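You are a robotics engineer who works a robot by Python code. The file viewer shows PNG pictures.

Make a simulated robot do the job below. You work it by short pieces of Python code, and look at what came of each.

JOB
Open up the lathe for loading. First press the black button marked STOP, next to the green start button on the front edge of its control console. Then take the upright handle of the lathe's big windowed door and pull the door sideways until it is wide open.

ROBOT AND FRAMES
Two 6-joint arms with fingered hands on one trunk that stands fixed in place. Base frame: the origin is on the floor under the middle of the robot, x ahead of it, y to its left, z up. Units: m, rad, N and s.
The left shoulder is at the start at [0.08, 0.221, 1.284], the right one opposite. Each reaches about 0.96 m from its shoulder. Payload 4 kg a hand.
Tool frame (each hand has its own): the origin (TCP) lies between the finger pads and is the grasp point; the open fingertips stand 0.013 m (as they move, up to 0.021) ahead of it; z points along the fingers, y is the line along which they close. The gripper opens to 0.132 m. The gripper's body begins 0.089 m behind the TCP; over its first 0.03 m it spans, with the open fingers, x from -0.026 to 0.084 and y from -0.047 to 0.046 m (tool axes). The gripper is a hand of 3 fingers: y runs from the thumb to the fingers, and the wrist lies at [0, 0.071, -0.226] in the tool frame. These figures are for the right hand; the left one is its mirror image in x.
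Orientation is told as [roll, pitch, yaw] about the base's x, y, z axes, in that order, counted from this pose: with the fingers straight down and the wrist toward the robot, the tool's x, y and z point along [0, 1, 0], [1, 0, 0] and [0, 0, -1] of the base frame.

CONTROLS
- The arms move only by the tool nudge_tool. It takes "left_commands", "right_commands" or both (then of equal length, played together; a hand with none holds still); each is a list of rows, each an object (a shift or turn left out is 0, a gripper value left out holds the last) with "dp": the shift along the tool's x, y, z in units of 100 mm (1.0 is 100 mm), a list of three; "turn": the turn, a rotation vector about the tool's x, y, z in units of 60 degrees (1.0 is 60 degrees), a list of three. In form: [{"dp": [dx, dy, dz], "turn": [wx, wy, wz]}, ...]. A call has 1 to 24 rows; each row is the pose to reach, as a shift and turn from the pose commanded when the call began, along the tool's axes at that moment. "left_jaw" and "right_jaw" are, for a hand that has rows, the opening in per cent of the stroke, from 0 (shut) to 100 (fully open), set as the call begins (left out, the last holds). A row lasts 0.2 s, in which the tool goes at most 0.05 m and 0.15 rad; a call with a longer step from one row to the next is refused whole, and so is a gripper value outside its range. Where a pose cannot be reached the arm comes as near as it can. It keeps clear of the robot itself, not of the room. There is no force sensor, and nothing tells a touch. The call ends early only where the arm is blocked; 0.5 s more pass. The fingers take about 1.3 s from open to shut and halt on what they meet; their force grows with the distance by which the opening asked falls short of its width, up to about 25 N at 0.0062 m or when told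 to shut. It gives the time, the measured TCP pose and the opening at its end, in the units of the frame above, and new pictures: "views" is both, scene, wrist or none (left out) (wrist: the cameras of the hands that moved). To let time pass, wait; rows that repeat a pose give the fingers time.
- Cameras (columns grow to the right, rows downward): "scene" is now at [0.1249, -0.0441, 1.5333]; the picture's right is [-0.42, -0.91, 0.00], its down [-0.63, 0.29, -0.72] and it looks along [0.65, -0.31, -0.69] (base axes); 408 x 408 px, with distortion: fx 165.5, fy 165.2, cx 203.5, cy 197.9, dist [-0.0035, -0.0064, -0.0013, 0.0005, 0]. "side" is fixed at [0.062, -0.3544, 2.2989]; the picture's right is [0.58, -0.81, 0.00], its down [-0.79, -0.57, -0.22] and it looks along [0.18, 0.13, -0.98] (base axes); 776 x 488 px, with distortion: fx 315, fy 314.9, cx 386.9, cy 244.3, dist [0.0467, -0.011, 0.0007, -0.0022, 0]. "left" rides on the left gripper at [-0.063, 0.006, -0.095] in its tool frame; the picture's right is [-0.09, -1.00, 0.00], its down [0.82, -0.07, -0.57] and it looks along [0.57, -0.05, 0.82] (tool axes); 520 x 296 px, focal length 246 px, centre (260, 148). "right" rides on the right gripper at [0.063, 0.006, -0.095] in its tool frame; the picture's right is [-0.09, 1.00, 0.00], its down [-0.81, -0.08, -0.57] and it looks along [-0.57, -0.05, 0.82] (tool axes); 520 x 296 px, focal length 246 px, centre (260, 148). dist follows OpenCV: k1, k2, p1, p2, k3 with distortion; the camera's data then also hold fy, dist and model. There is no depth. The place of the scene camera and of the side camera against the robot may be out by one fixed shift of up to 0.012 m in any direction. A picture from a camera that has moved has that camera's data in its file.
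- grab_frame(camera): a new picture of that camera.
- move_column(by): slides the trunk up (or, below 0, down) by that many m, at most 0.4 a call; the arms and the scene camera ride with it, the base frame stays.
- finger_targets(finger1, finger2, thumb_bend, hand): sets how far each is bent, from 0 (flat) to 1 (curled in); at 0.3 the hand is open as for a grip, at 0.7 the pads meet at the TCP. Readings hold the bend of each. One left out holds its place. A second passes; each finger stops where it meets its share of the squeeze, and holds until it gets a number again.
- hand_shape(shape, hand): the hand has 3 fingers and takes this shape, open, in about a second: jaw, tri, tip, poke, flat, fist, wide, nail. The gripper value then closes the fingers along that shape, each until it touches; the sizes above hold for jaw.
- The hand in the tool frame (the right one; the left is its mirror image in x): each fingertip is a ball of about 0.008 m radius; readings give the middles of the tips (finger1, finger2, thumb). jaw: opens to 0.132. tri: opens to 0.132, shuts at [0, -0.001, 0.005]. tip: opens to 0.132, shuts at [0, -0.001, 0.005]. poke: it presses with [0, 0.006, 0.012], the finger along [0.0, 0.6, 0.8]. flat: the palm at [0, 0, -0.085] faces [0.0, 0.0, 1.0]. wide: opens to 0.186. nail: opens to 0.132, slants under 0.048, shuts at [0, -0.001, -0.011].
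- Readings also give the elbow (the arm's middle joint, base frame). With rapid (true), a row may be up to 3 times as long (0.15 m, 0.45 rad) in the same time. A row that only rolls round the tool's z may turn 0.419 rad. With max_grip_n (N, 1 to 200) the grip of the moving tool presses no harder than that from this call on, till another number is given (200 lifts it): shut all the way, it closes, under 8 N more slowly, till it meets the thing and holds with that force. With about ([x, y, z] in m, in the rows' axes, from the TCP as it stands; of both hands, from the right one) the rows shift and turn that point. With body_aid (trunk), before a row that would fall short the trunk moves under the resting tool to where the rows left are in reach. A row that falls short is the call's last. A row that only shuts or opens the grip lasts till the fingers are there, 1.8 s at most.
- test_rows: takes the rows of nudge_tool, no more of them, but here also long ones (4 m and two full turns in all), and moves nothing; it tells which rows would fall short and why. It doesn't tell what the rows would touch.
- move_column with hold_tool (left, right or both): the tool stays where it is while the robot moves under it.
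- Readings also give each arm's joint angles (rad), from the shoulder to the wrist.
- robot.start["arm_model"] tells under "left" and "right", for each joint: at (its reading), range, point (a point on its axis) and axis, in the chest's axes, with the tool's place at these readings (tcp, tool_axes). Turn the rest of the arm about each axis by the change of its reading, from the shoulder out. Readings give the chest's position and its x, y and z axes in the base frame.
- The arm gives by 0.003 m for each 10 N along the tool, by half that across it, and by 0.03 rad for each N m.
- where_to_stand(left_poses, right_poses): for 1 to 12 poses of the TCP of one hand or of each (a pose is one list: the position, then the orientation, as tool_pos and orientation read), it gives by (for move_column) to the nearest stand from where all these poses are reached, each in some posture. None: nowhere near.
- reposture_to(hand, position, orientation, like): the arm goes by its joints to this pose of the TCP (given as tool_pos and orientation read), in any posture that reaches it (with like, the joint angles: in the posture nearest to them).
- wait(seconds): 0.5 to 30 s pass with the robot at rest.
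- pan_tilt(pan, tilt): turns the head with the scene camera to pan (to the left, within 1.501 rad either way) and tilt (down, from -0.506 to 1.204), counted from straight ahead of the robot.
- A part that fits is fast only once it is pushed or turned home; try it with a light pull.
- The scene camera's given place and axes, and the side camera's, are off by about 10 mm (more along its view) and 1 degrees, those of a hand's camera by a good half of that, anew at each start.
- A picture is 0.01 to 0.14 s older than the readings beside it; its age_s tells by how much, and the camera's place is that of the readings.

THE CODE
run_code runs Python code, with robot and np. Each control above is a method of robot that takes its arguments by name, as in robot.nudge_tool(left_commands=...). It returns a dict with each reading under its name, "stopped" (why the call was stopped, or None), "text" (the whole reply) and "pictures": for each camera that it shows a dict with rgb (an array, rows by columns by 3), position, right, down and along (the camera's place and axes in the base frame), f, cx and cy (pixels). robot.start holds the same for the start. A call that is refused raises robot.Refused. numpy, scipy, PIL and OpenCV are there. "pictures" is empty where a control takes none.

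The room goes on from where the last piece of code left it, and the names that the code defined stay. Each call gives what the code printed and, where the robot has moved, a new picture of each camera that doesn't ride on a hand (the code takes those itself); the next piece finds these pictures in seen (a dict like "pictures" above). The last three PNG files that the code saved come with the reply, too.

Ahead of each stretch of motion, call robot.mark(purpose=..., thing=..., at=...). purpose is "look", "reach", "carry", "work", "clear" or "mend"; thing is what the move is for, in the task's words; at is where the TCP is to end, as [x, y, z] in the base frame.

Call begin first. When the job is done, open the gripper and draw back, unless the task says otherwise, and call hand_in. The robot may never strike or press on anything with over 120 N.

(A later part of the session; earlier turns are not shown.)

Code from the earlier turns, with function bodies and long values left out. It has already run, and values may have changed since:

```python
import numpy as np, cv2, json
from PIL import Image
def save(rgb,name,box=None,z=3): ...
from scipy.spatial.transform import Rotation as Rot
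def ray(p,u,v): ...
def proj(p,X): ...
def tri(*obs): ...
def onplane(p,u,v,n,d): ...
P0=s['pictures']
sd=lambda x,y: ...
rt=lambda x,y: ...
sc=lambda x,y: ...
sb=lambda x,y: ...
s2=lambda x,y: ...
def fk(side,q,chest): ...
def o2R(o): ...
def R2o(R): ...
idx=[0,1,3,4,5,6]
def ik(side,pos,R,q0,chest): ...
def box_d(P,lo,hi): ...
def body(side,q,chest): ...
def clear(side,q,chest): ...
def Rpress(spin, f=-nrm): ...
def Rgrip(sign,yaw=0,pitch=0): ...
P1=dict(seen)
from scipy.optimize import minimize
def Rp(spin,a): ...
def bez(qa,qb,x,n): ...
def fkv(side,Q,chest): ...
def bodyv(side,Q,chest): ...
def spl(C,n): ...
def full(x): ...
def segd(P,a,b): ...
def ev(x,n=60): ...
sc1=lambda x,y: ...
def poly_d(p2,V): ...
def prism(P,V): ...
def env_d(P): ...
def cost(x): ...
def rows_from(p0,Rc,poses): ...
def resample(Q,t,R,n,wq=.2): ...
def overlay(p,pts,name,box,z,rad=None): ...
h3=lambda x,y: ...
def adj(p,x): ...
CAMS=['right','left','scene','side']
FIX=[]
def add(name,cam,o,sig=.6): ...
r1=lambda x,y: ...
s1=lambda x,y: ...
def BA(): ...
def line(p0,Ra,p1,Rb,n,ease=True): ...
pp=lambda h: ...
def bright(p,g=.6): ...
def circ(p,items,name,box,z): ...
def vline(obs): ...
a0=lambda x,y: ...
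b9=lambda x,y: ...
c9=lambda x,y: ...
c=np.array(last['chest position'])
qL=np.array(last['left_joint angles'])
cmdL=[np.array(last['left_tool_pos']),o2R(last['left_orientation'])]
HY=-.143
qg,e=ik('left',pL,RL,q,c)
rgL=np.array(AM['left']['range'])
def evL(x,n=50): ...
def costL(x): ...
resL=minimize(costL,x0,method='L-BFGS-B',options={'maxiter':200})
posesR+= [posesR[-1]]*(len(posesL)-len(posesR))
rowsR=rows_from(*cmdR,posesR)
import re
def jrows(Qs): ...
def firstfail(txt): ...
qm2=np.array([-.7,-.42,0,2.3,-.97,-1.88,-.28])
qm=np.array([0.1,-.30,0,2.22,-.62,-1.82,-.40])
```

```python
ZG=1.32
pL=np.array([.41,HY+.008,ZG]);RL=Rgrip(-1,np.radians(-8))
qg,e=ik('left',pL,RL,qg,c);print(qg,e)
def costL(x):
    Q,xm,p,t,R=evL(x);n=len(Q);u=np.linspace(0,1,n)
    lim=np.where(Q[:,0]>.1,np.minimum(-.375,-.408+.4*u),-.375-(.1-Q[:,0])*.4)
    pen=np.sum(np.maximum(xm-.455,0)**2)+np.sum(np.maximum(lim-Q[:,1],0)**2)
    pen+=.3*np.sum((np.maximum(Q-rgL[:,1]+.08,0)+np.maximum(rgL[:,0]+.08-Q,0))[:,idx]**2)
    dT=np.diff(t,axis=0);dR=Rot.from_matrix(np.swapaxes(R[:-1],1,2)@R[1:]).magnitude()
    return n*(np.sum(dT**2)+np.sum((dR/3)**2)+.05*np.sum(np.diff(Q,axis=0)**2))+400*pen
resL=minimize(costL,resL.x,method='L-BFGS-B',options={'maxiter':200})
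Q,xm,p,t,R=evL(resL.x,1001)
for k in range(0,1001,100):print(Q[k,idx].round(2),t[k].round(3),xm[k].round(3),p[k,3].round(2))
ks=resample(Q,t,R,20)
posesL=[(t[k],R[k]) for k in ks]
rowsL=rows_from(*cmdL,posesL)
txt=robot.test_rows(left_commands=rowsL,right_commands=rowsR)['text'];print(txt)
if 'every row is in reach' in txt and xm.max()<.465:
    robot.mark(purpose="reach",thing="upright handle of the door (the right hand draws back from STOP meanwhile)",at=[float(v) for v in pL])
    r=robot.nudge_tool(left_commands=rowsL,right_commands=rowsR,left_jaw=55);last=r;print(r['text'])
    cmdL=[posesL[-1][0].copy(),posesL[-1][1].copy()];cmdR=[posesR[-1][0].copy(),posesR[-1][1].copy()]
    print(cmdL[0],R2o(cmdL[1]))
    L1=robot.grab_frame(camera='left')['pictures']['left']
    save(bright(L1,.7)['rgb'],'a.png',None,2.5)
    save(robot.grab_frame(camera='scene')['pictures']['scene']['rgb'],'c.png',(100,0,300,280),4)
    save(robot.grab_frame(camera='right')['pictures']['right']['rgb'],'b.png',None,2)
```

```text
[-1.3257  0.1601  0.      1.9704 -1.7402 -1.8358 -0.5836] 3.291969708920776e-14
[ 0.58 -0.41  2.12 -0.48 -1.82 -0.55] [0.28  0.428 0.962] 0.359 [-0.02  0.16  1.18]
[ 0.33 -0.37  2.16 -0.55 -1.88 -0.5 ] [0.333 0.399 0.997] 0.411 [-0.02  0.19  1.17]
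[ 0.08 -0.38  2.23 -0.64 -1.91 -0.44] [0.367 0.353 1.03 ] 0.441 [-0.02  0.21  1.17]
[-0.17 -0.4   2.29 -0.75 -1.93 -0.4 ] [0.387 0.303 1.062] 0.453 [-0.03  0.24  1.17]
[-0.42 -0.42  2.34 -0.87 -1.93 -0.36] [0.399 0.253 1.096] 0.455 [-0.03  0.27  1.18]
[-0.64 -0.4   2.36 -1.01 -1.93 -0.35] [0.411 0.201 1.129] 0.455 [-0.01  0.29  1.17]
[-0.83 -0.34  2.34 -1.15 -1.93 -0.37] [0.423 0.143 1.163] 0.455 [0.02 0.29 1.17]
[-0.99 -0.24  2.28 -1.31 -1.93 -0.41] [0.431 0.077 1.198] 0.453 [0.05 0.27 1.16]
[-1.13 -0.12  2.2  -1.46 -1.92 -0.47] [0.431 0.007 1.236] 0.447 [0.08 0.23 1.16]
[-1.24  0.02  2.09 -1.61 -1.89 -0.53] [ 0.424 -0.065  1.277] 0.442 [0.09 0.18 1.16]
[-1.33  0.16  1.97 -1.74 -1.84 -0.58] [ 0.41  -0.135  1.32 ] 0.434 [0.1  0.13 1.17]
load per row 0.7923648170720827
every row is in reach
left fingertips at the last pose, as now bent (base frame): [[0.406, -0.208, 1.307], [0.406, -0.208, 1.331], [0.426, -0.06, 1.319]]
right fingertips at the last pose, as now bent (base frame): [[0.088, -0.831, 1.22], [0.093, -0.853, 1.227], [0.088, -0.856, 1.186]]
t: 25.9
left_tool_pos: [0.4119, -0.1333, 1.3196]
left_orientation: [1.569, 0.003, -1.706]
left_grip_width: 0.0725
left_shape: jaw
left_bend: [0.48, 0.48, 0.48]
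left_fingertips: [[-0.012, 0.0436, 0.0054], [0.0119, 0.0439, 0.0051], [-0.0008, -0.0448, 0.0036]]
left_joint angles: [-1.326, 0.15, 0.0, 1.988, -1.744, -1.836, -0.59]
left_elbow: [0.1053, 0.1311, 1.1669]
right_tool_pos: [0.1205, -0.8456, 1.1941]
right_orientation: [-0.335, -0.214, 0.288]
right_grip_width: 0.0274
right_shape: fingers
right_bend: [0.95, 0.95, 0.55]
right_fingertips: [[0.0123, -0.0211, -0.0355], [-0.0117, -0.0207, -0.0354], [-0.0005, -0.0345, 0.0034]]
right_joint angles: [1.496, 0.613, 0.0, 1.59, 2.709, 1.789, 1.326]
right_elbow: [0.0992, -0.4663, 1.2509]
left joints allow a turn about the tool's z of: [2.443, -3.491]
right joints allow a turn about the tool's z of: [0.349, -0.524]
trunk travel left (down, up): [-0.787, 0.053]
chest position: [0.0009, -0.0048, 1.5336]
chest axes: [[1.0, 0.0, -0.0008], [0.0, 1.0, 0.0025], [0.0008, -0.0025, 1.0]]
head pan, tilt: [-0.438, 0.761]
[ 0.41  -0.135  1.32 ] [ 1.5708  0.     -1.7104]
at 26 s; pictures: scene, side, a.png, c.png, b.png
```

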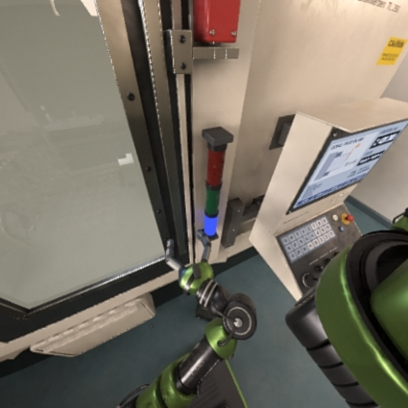

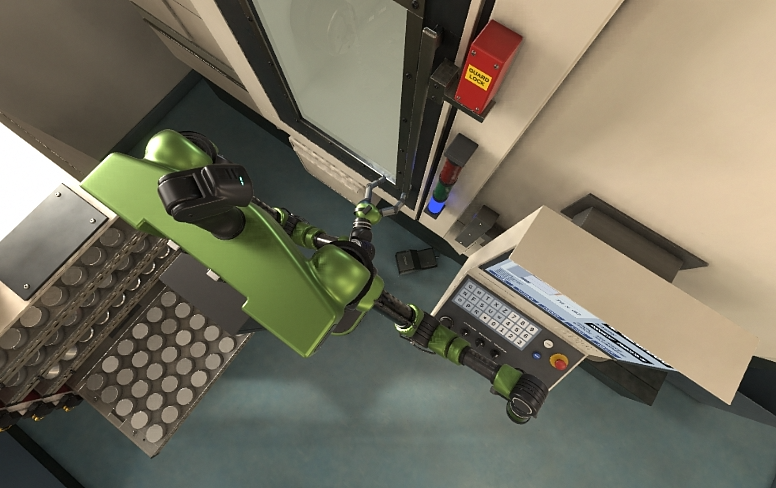

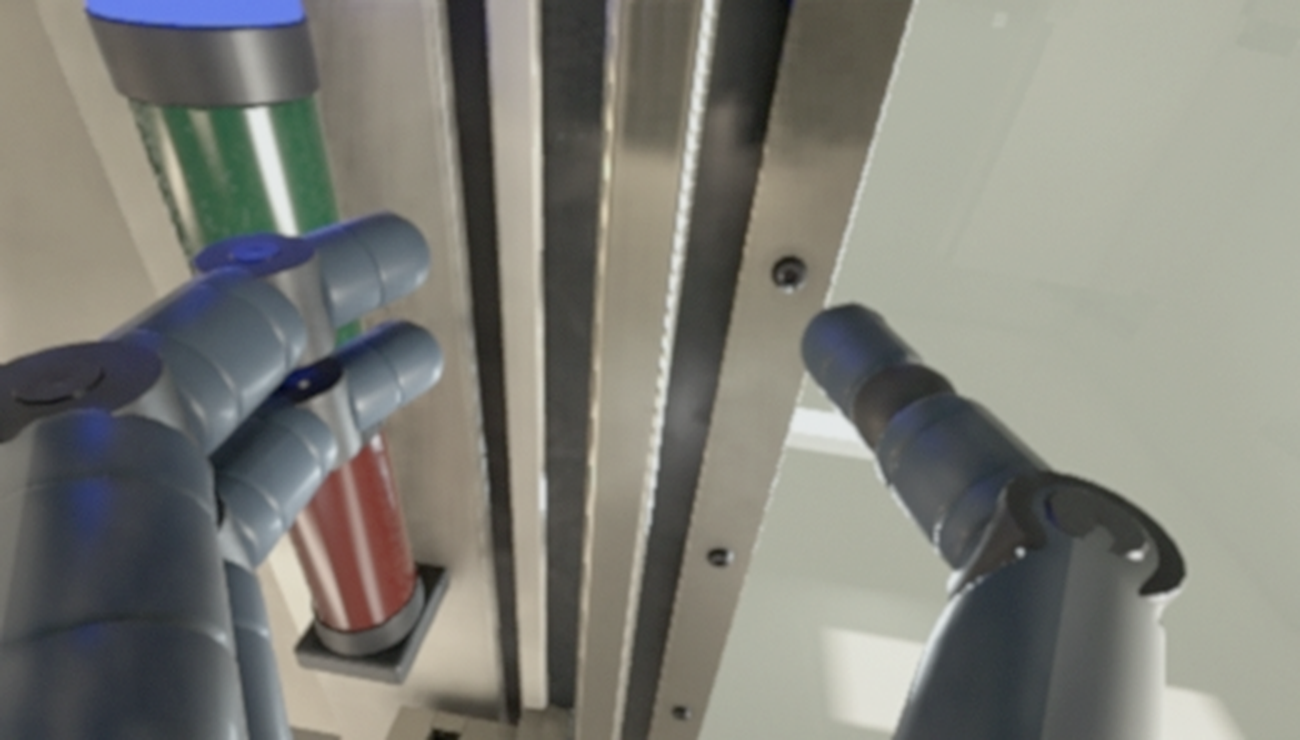

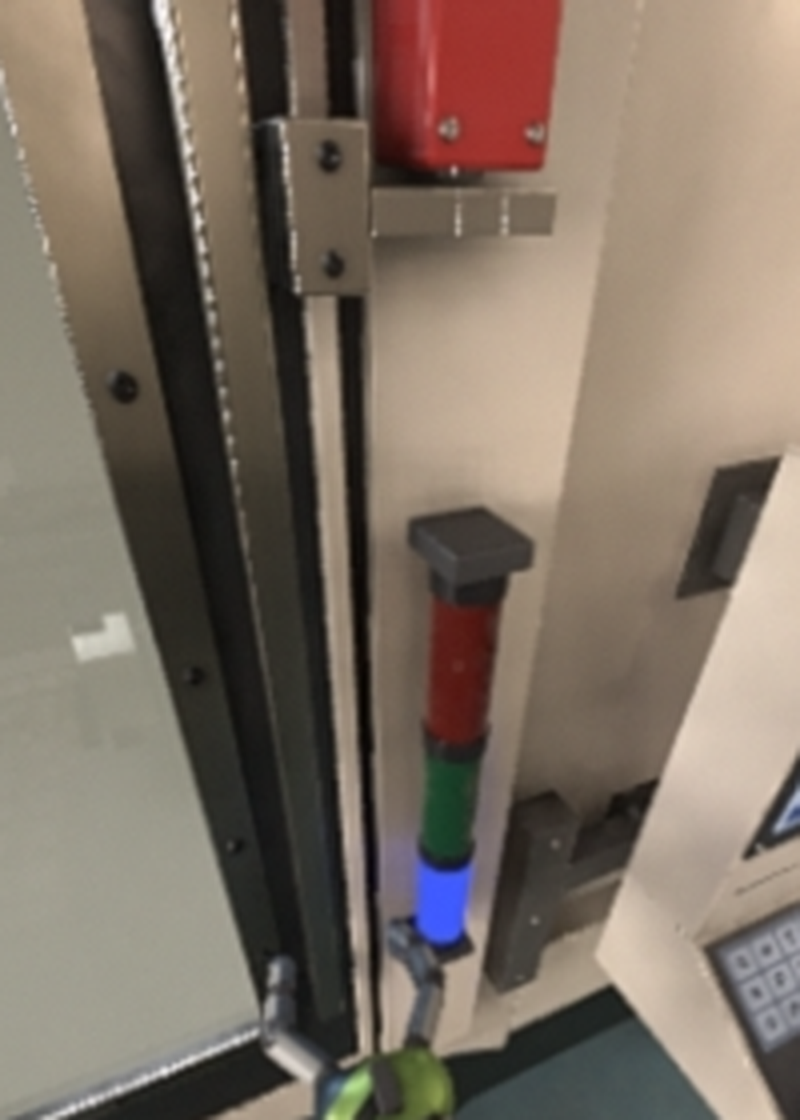

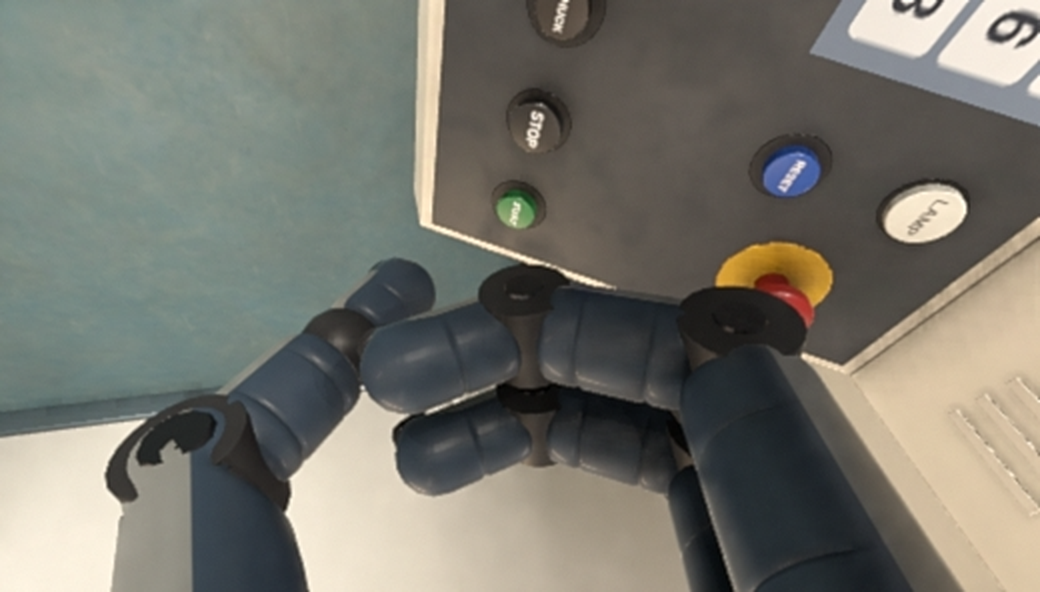

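```python
def avg(cam,n=6):
    ps=[robot.grab_frame(camera=cam)['pictures'][cam] for _ in range(n)];q=dict(ps[-1]);q['rgb']=np.mean([p['rgb'] for p in ps],0).astype(np.uint8);return q
S2=avg('scene');D2=avg('side');L1=avg('left')
def side_by(ims,box,z,name):
    out=[np.array(Image.fromarray(i).crop(box).resize((int((box[2]-box[0])*z),int((box[3]-box[1])*z)),Image.BICUBIC)) for i in ims]
    Image.fromarray(np.hstack(out)).save(name)
side_by([bright(P1['scene'])['rgb'],bright(S2)['rgb']],(188,25,244,68),13,'a.png')
side_by([bright(P0['side'])['rgb'],bright(D2)['rgb']],(430,60,510,135),9,'b.png')
save(bright(L1,.7)['rgb'],'c.png',(120,246,250,296),9)
```

```text
at 26 s; pictures: a.png, b.png, c.png
```

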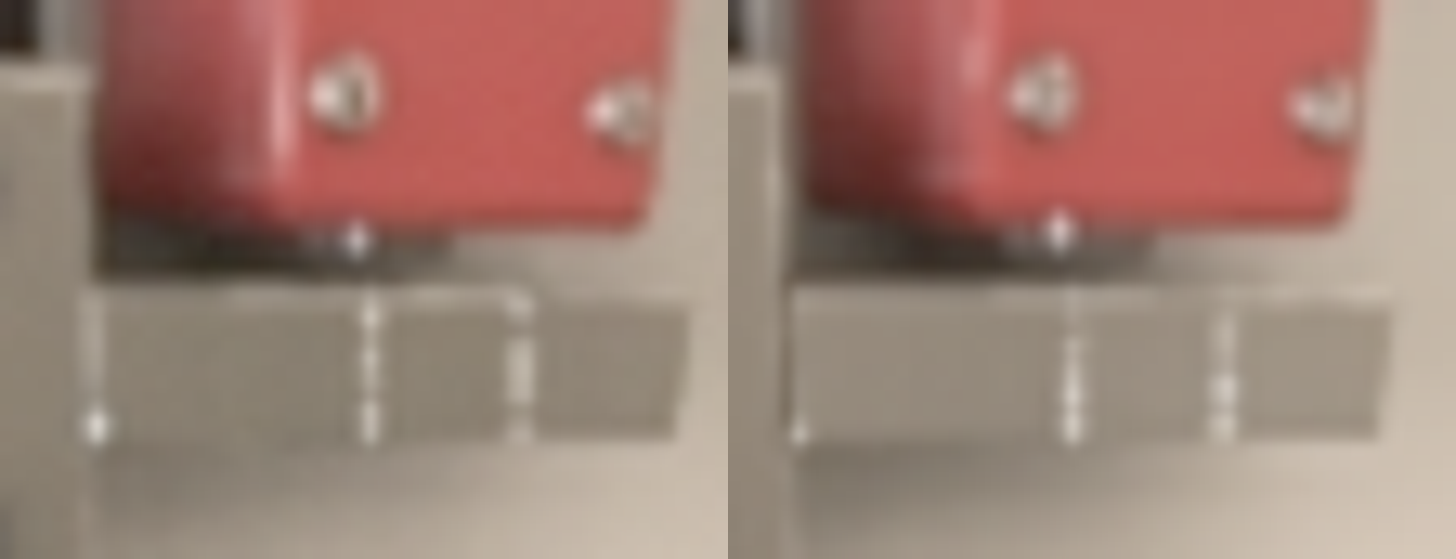

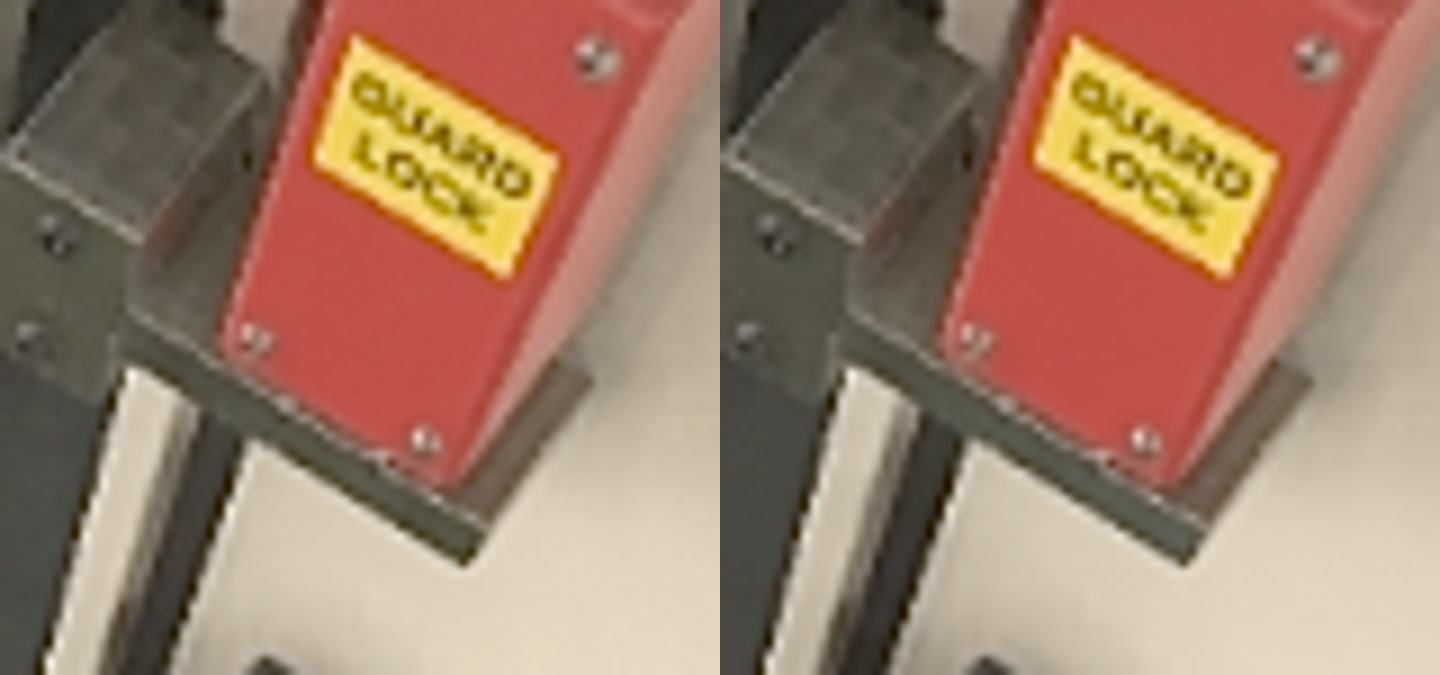

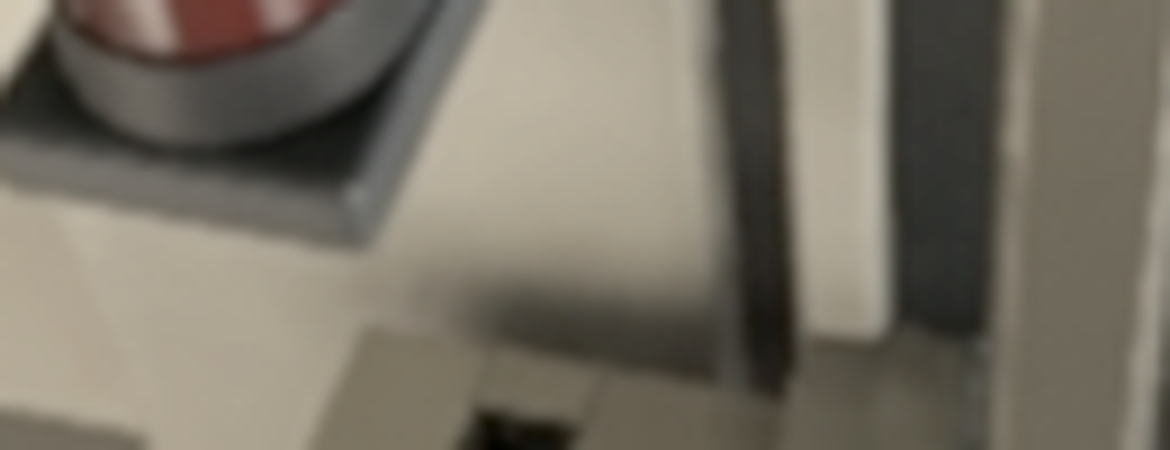

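```python
l1=lambda x,y:(L1,x/2.5-.5,y/2.5-.5)
add('bolt3','left',l1(789,273));add('bolt2','left',l1(720,557));add('bolt1','left',l1(682,712))
t=np.array(last['left_tool_pos']);R=o2R(last['left_orientation'])
tipsL=[t+R@np.array(p) for p in last['left_fingertips']]
for T,q in zip(tipsL,[(386,256),(404,360),(845,346)]):FIX.append((T,'left',L1,q[0]/2.5-.5,q[1]/2.5-.5,1.5))
CX,XP,SD=BA()
for k in CAMS:print(k,CX[k])
for k in('bolt1','bolt2','bolt3','bolt4','doorcorner','lockb1'):print(k,XP[k],SD[k])
SC0=adj(P0['scene'],CX['scene']);SC1=adj(P1['scene'],CX['scene']);SI=adj(P0['side'],CX['side']);LA=adj(L1,CX['left'])
la=lambda x,y:(LA,x/2.5-.5,y/2.5-.5)
print('left(+y) highlight',vline([a0(203,0),a0(243,290),a0(283,590),b9(386,285),b9(337,640),b9(298,980),c9(352,240),c9(292,740),la(710,0),la(672,300),la(640,560)]))
print('right(-y)',vline([a0(283,0),a0(320,380),a0(370,970),b9(512,330),b9(470,600),b9(405,980),c9(485,20),c9(420,340),c9(340,790),la(608,0),la(592,400),la(579,730)]))
for x in(.485,.49,.495):print(x,[onplane(*la(*q),[1,0,0],x) for q in((603,150),(696,150))])
print('side top',[onplane(*b9(*q),[0,0,1],1.85) for q in((388,278),(500,343),(412,243),(512,298),(520,222))])
overlay(bright(LA,.7),tipsL+[XP['bolt3'],XP['bolt2']],'a.png',(120,0,380,240),5,[.008]*3+[.004]*2)
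save(bright(D2)['rgb'],'b.png',(410,10,455,55),22)
```

```text
rms 0.5879076098872719
right [-0.0039 -0.0019 -0.0026 -0.0074 -0.0064  0.0013]
left [ 0.0066  0.0017 -0.0039 -0.0038 -0.0005  0.0044]
scene [-0.0004  0.0042  0.0254 -0.0028  0.0307 -0.0071]
side [ 0.0052 -0.005  -0.0031 -0.0073  0.0018  0.0005]
bolt1 [ 0.5264 -0.0893  1.6804] [0.0026 0.0016 0.0026]
bolt2 [ 0.5251 -0.0888  1.5151] [0.0023 0.0013 0.0024]
bolt3 [ 0.525  -0.0885  1.3519] [0.003  0.0011 0.0015]
bolt4 [ 0.5245 -0.0891  1.1863] [0.0046 0.0018 0.0049]
doorcorner [ 0.5346 -0.1791  0.8679] [0.0065 0.0026 0.0113]
lockb1 [ 0.4778 -0.1817  1.7631] [0.0029 0.0018 0.0023]
left(+y) highlight (array([ 0.4906, -0.1292]), array([ 0.001 ,  0.0013,  0.0003,  0.0005, -0.0003,  0.0006, -0.0006,
        0.0006, -0.0013, -0.001 , -0.001 ]))
right(-y) (array([ 0.4965, -0.1556]), array([ 0.0017,  0.0028, -0.0006, -0.0007,  0.0007,  0.0019,  0.0008,
       -0.0012, -0.0008, -0.0011, -0.0014, -0.0021]))
0.485 [array([ 0.485 , -0.152 ,  1.3052]), array([ 0.485 , -0.1265,  1.302 ])]
0.49 [array([ 0.49  , -0.1529,  1.3066]), array([ 0.49  , -0.1267,  1.3033])]
0.495 [array([ 0.495 , -0.1538,  1.308 ]), array([ 0.495 , -0.1269,  1.3046])]
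side top [array([ 0.4857, -0.1327,  1.85  ]), array([ 0.4862, -0.1577,  1.85  ]), array([ 0.4947, -0.132 ,  1.85  ]), array([ 0.4957, -0.1541,  1.85  ]), array([ 0.5104, -0.146 ,  1.85  ])]
at 26 s; pictures: a.png, b.png
```

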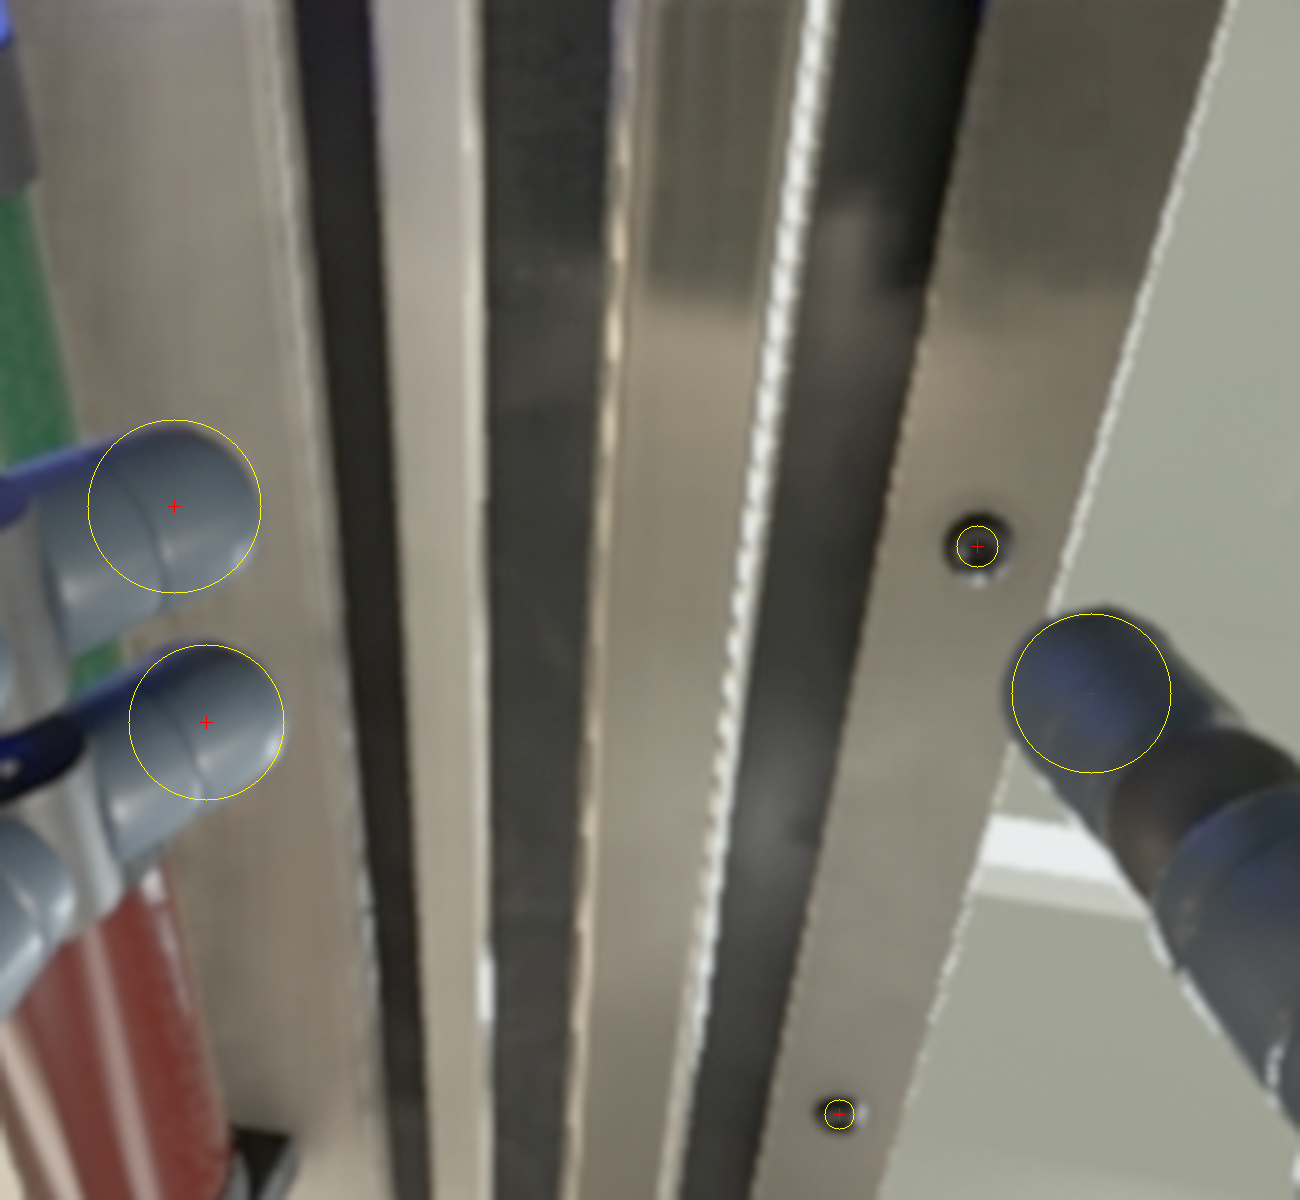

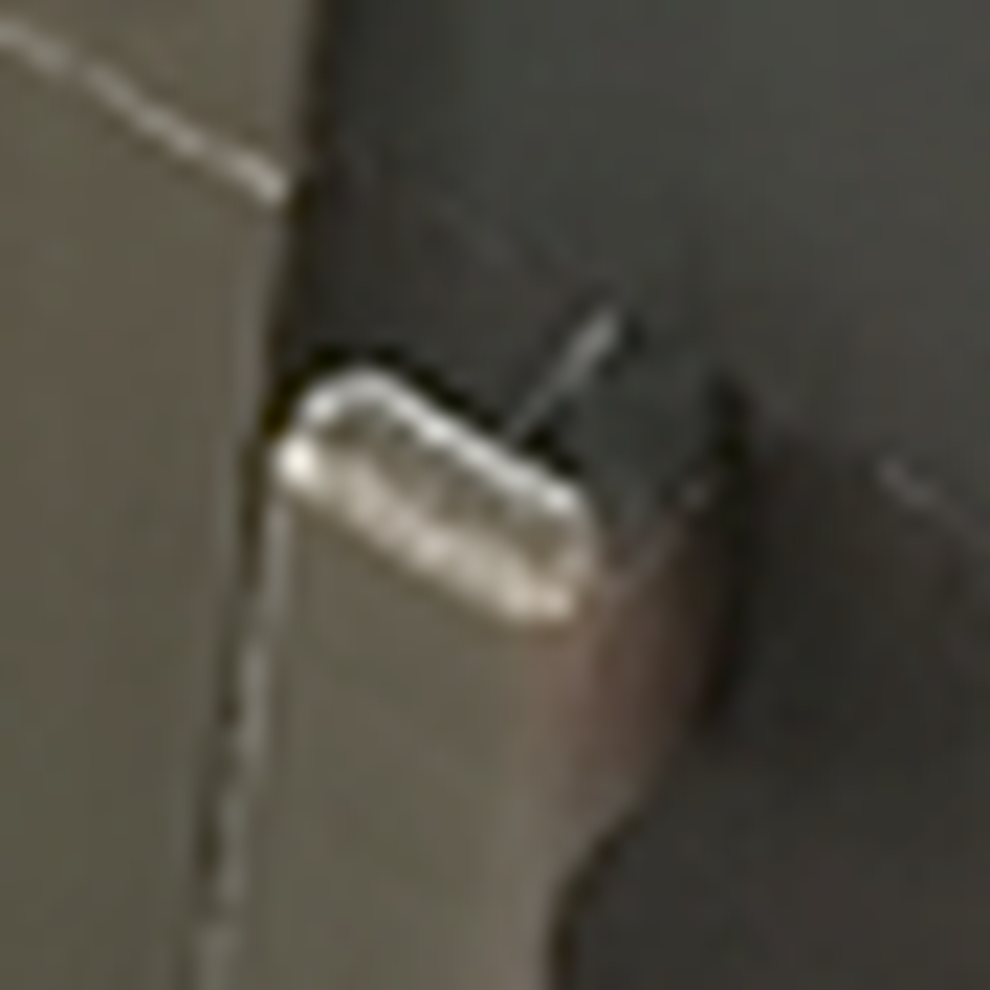

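```python
Rg=Rgrip(-1,np.radians(6));pg=np.array([.495,-.1415,ZG])
poses=line(*cmdL,pg,Rg,6);rows=rows_from(*cmdL,poses)
txt=robot.test_rows(left_commands=rows)['text'];print(txt)
if 'every row is in reach' in txt:
    robot.mark(purpose="reach",thing="upright handle of the door",at=[float(v) for v in pg])
    r=robot.nudge_tool(left_commands=rows);last=r;cmdL=[pg.copy(),Rg.copy()]
    for k in('t','stopped','left_tool_pos','left_orientation','left_fingertips','left_joint angles','chest position'):print(k,r[k])
    print(pg,R2o(Rg))
    L2=avg('left',3);LB=adj(L2,CX['left'])
    pts=[[x,y,z] for z in(1.29,1.32,1.36) for x,y in((.489,-.154),(.489,-.126),(.501,-.154),(.501,-.126))]+[XP['bolt3'],XP['bolt2']]
    overlay(bright(LB,.7),pts,'a.png',(0,0,520,296),2.8)
```

```text
every row is in reach
left fingertips at the last pose, as now bent (base frame): [[0.506, -0.184, 1.307], [0.506, -0.184, 1.331], [0.496, -0.095, 1.319]]
t 27.7
stopped None
left_tool_pos [0.4969, -0.1399, 1.3185]
left_orientation [1.572, 0.005, -1.465]
left_fingertips [[-0.012, 0.0436, 0.0054], [0.0119, 0.0439, 0.0051], [-0.0008, -0.0448, 0.0036]]
left_joint angles [-1.157, 0.368, 0.0, 1.674, -1.758, -1.913, -0.503]
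chest position [0.002, -0.004, 1.5335]
[ 0.495  -0.1415  1.32  ] [ 1.5708  0.     -1.4661]
at 28 s; pictures: scene, side, a.png
```

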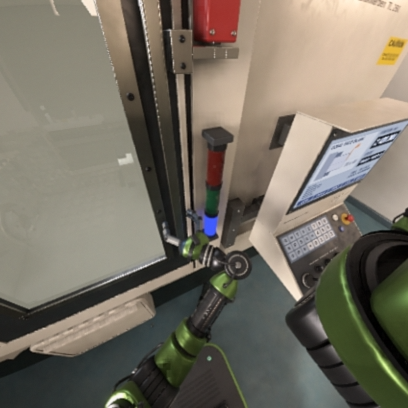

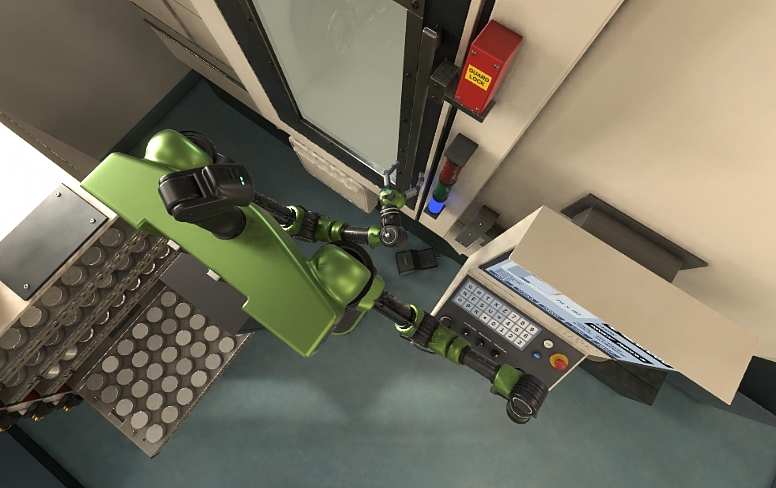

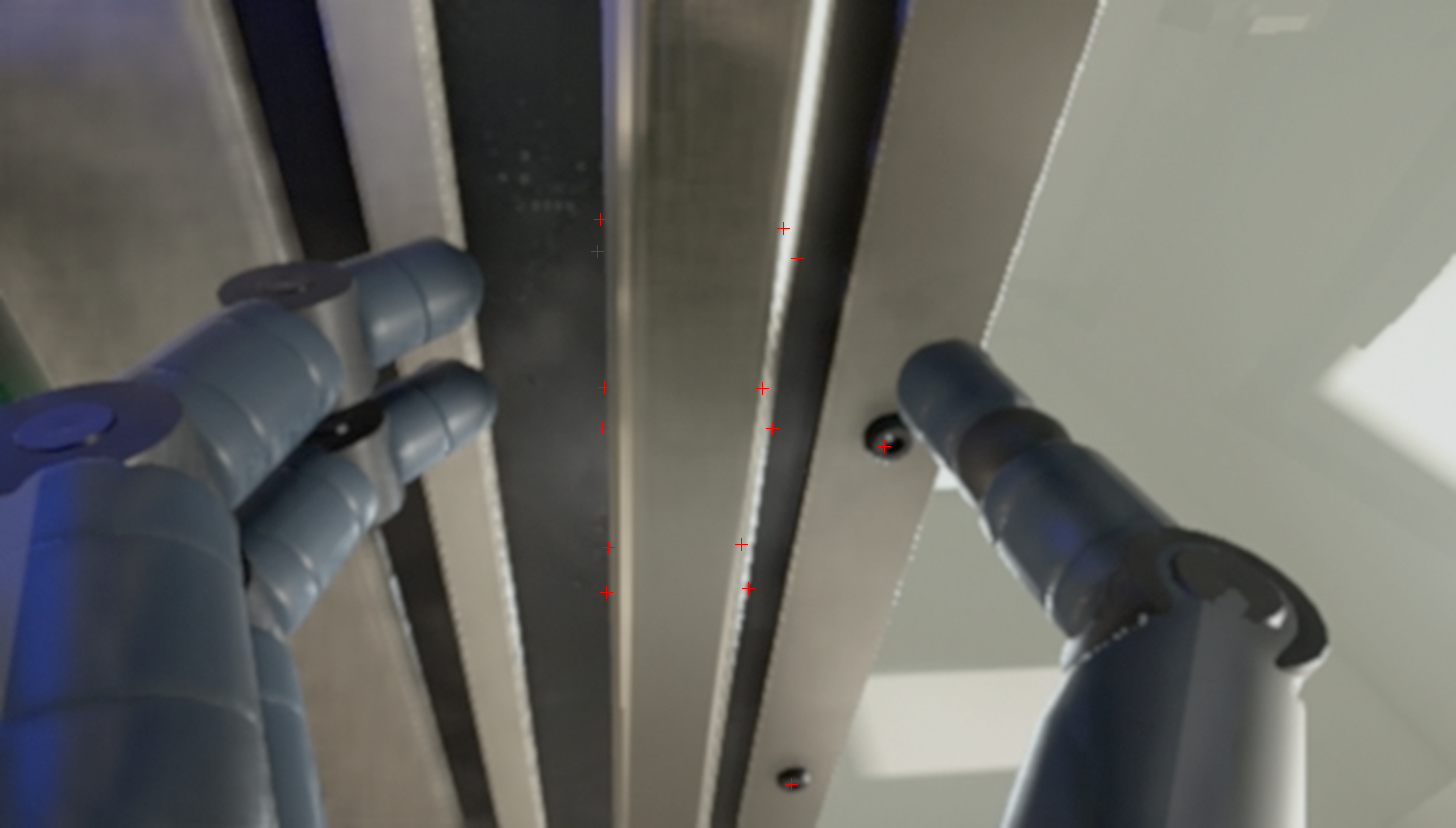

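```python
r=robot.nudge_tool(left_commands=[{'dp':[0,0,0]}],left_jaw=0);last=r
def show(r):
    for k in('t','stopped','left_tool_pos','left_orientation','left_grip_width','left_bend','left_fingertips','left_joint angles','chest position'):print(k,r[k])
    print('cmd',cmdL[0],R2o(cmdL[1]),'meas-cmd',np.array(r['left_tool_pos'])-cmdL[0])
show(r)
L3=avg('left',3);save(bright(L3,.7)['rgb'],'a.png',None,2.5)
```

```text
t 30.5
stopped None
left_tool_pos [0.5004, -0.1363, 1.3189]
left_orientation [1.571, 0.004, -1.457]
left_grip_width 0.0227
left_bend [0.63, 0.63, 0.64]
left_fingertips [[-0.012, 0.0195, 0.0046], [0.0117, 0.0185, 0.0052], [0.0004, -0.0163, 0.0021]]
left_joint angles [-1.152, 0.372, 0.0, 1.667, -1.759, -1.918, -0.501]
chest position [0.0033, -0.0021, 1.5335]
cmd [ 0.495  -0.1415  1.32  ] [ 1.5708  0.     -1.4661] meas-cmd [ 0.0054  0.0052 -0.0011]
at 30 s; pictures: scene, side, a.png
```

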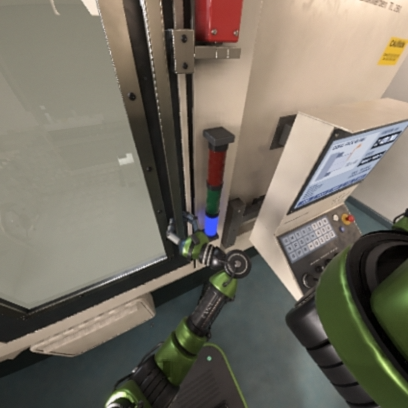

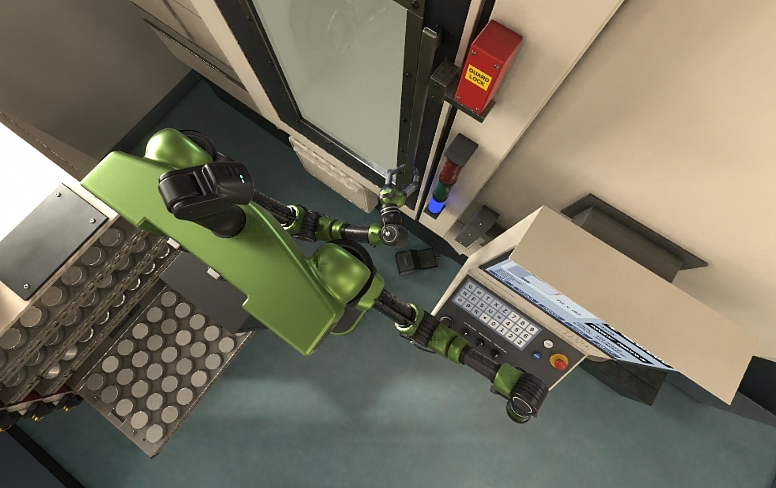

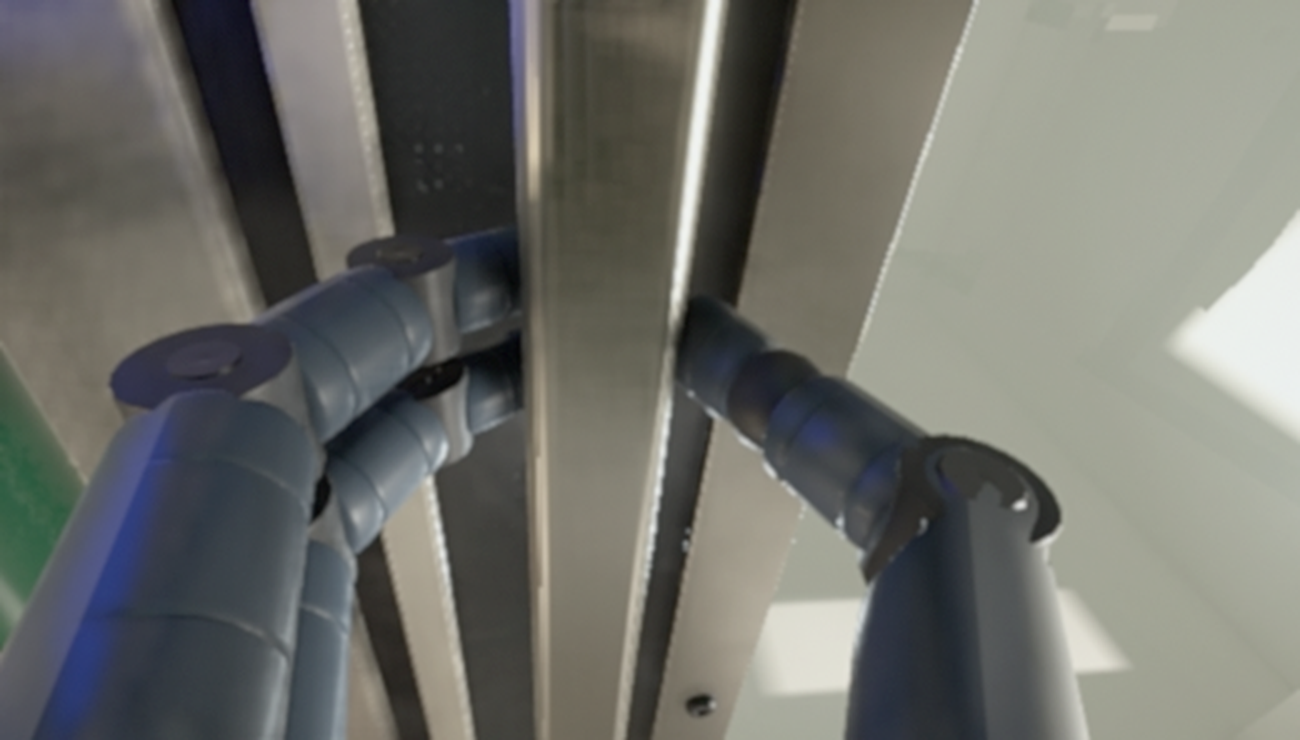

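```python
robot.mark(purpose="work",thing="door, by its upright handle",at=[.497,.6,ZG])
p1=np.array([.497,-.126,ZG])
poses=line(*cmdL,p1,Rg,2,False);rows=rows_from(*cmdL,poses)
r=robot.nudge_tool(left_commands=rows);last=r;cmdL=[p1.copy(),Rg.copy()];show(r)
L4=avg('left',3);save(bright(L4,.7)['rgb'],'a.png',None,2.5)
D3=avg('side',3)
side_by([bright(D2)['rgb'],bright(D3)['rgb']],(420,50,510,135),8,'b.png')
```

```text
t 31.4
stopped None
left_tool_pos [0.5021, -0.1319, 1.3186]
left_orientation [1.571, 0.006, -1.465]
left_grip_width 0.0226
left_bend [0.62, 0.62, 0.65]
left_fingertips [[-0.0119, 0.021, 0.0047], [0.012, 0.0211, 0.0052], [0.0006, -0.0106, 0.0005]]
left_joint angles [-1.14, 0.346, 0.0, 1.71, -1.754, -1.899, -0.515]
chest position [0.0032, -0.0072, 1.5335]
cmd [ 0.497 -0.126  1.32 ] [ 1.5708  0.     -1.4661] meas-cmd [ 0.0051 -0.0059 -0.0014]
at 31 s; pictures: scene, side, a.png, b.png
```

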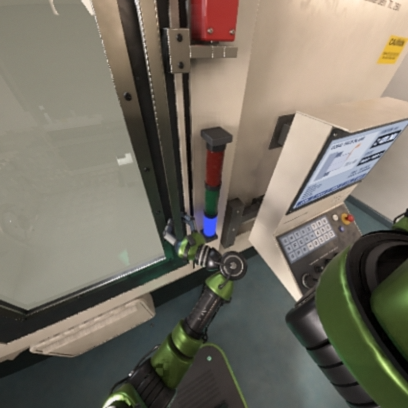

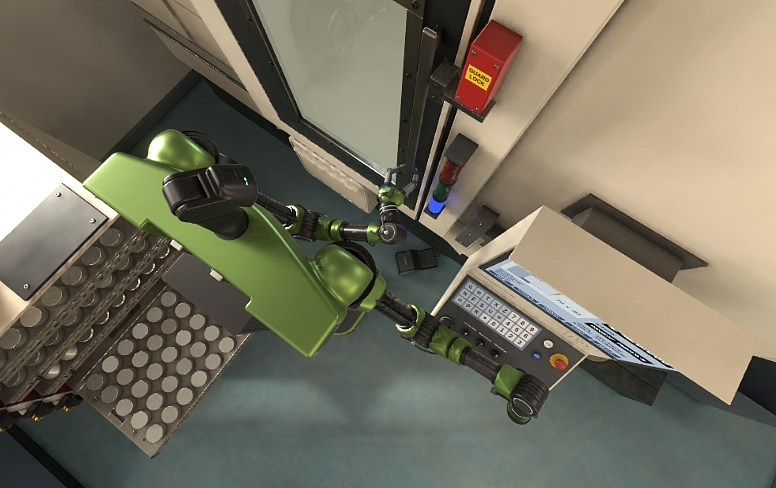

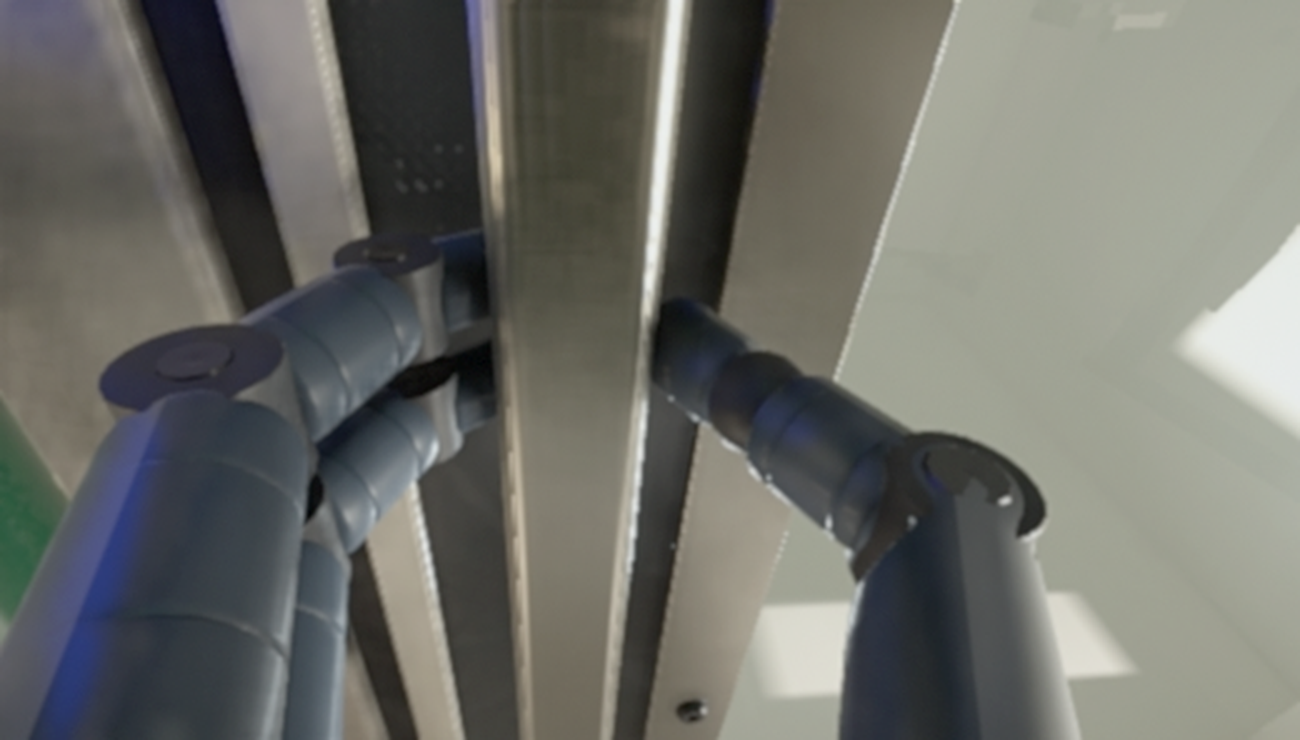

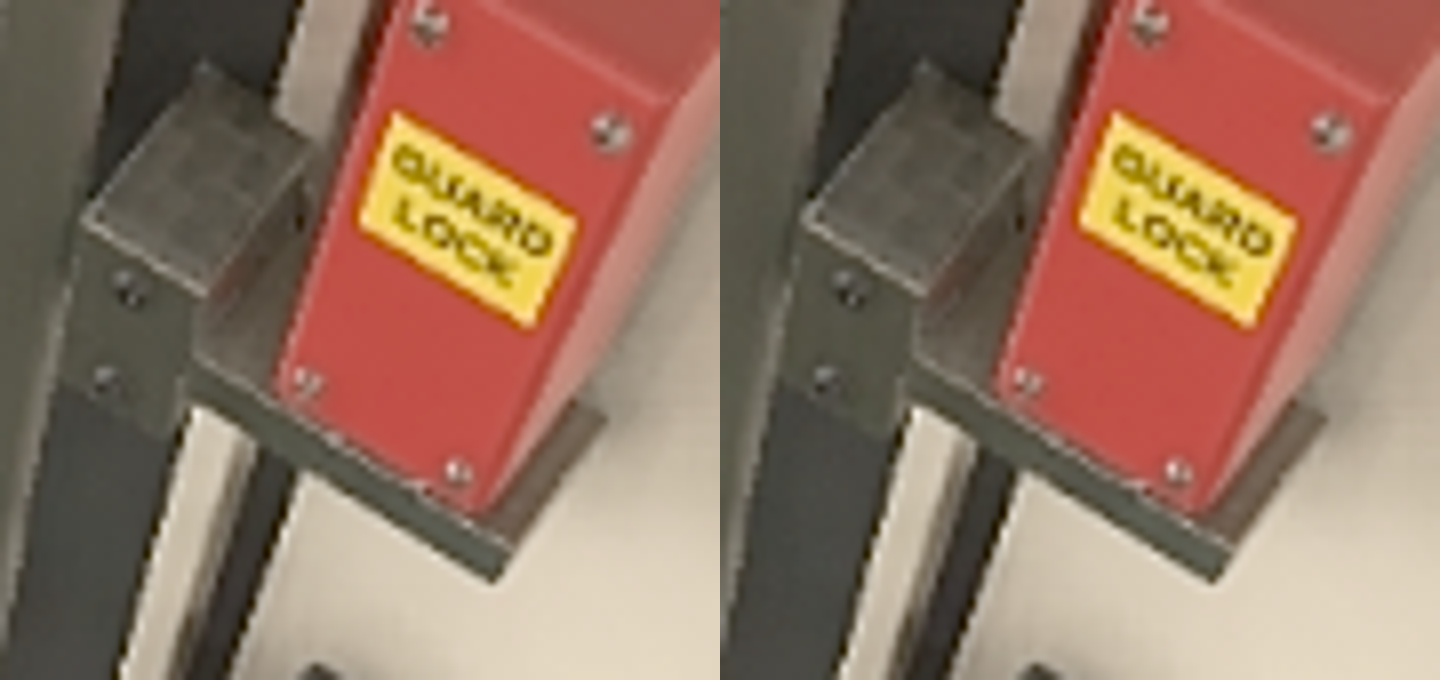

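```python
def stretch(a,box):
    c_=a[box[1]:box[3],box[0]:box[2]].astype(float);lo,hi=np.percentile(c_,[1,99]);o_=a.astype(float);return np.clip((o_-lo)/(hi-lo)*255,0,255).astype(np.uint8)
bx=(290,0,385,70)
g=lambda a:np.repeat(a.mean(2,keepdims=True),3,2).astype(np.uint8)
side_by([stretch(g(a['rgb']),bx) for a in(P0['side'],P1['side'],D3)],bx,5,'a.png')
S3=avg('scene',16)
bx=(200,36,232,56)
side_by([bright(S2,.5)['rgb'],bright(S3,.5)['rgb']],bx,22,'b.png')
np.set_printoptions(linewidth=200)
print(S3['rgb'][38:51,203:224].mean(2).round().astype(int))
for z in(1.77,1.765,1.76,1.755,1.75,1.745):print(z,proj(adj(S3,CX['scene']),[[.478,-.253,z],[.503,-.253,z],[.53,-.253,z]]).round(1).tolist())
d=np.abs(P0['side']['rgb'].astype(int)-D3['rgb']).max(2);Image.fromarray(np.clip(d*5,0,255).astype(np.uint8)).resize((1552,976)).save('c.png')
```

```text
[[ 61  69  78  76  73  73  74  74  74  75  76  77  78  78  78  79  79  80  81  81  82]
 [ 50  54  61  64  62  62  62  61  64  64  64  65  66  66  66  66  67  67  67  67  68]
 [ 36  38  45  50  51  50  49  57  85  69  58  58  56  56  55  56  60  59  58  58  60]
 [ 26  29  33  36  37  37  34  65 126  91  58  54  50  48  46  51  68  70  70  71  72]
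 [ 24  27  29  31  30  29  26  49 101  72  47  44  44  43  40  49  75  84  88  91  93]
 [ 25  28  29  30  31  33  33  36  52  45  43  45  47  46  46  55  76  86  91  93  96]
 [ 36  37  38  37  38  41  44  47  49  49  47  49  52  56  63  69  75  83  88  90  93]
 [ 64  64  62  61  61  60  62  72  79  83  69  62  62  67  83  82  80  82  85  90  90]
 [ 89  89  88  87  85  84  84  92 103 129 111  97  94  95 106 102  98  96  99 107 109]
 [ 94  94  93  93  93  92  91  92  99 127 118 106 102 102 103 102 101 101 102 107 112]
 [ 92  92  91  91  91  91  90  90  92 106 102  96  95  95  95  95  97  98  97  97 113]
 [ 91  91  91  91  91  91  90  90  93 105 102  95  94  94  95  95  96  97  96  95 109]
 [ 91  91  91  91  91  90  91  90  89  90  98  96  93  93  94  95  96  97  96  95 108]]
1.77 [[219.5, 32.8], [212.4, 32.9], [205.5, 33.1]]
1.765 [[219.2, 36.9], [212.2, 36.8], [205.4, 36.7]]
1.76 [[219.0, 40.9], [212.1, 40.6], [205.4, 40.3]]
1.755 [[218.7, 44.8], [211.9, 44.3], [205.3, 43.8]]
1.75 [[218.5, 48.6], [211.7, 47.9], [205.2, 47.2]]
1.745 [[218.3, 52.4], [211.6, 51.5], [205.1, 50.6]]
at 31 s; pictures: a.png, b.png, c.png
```

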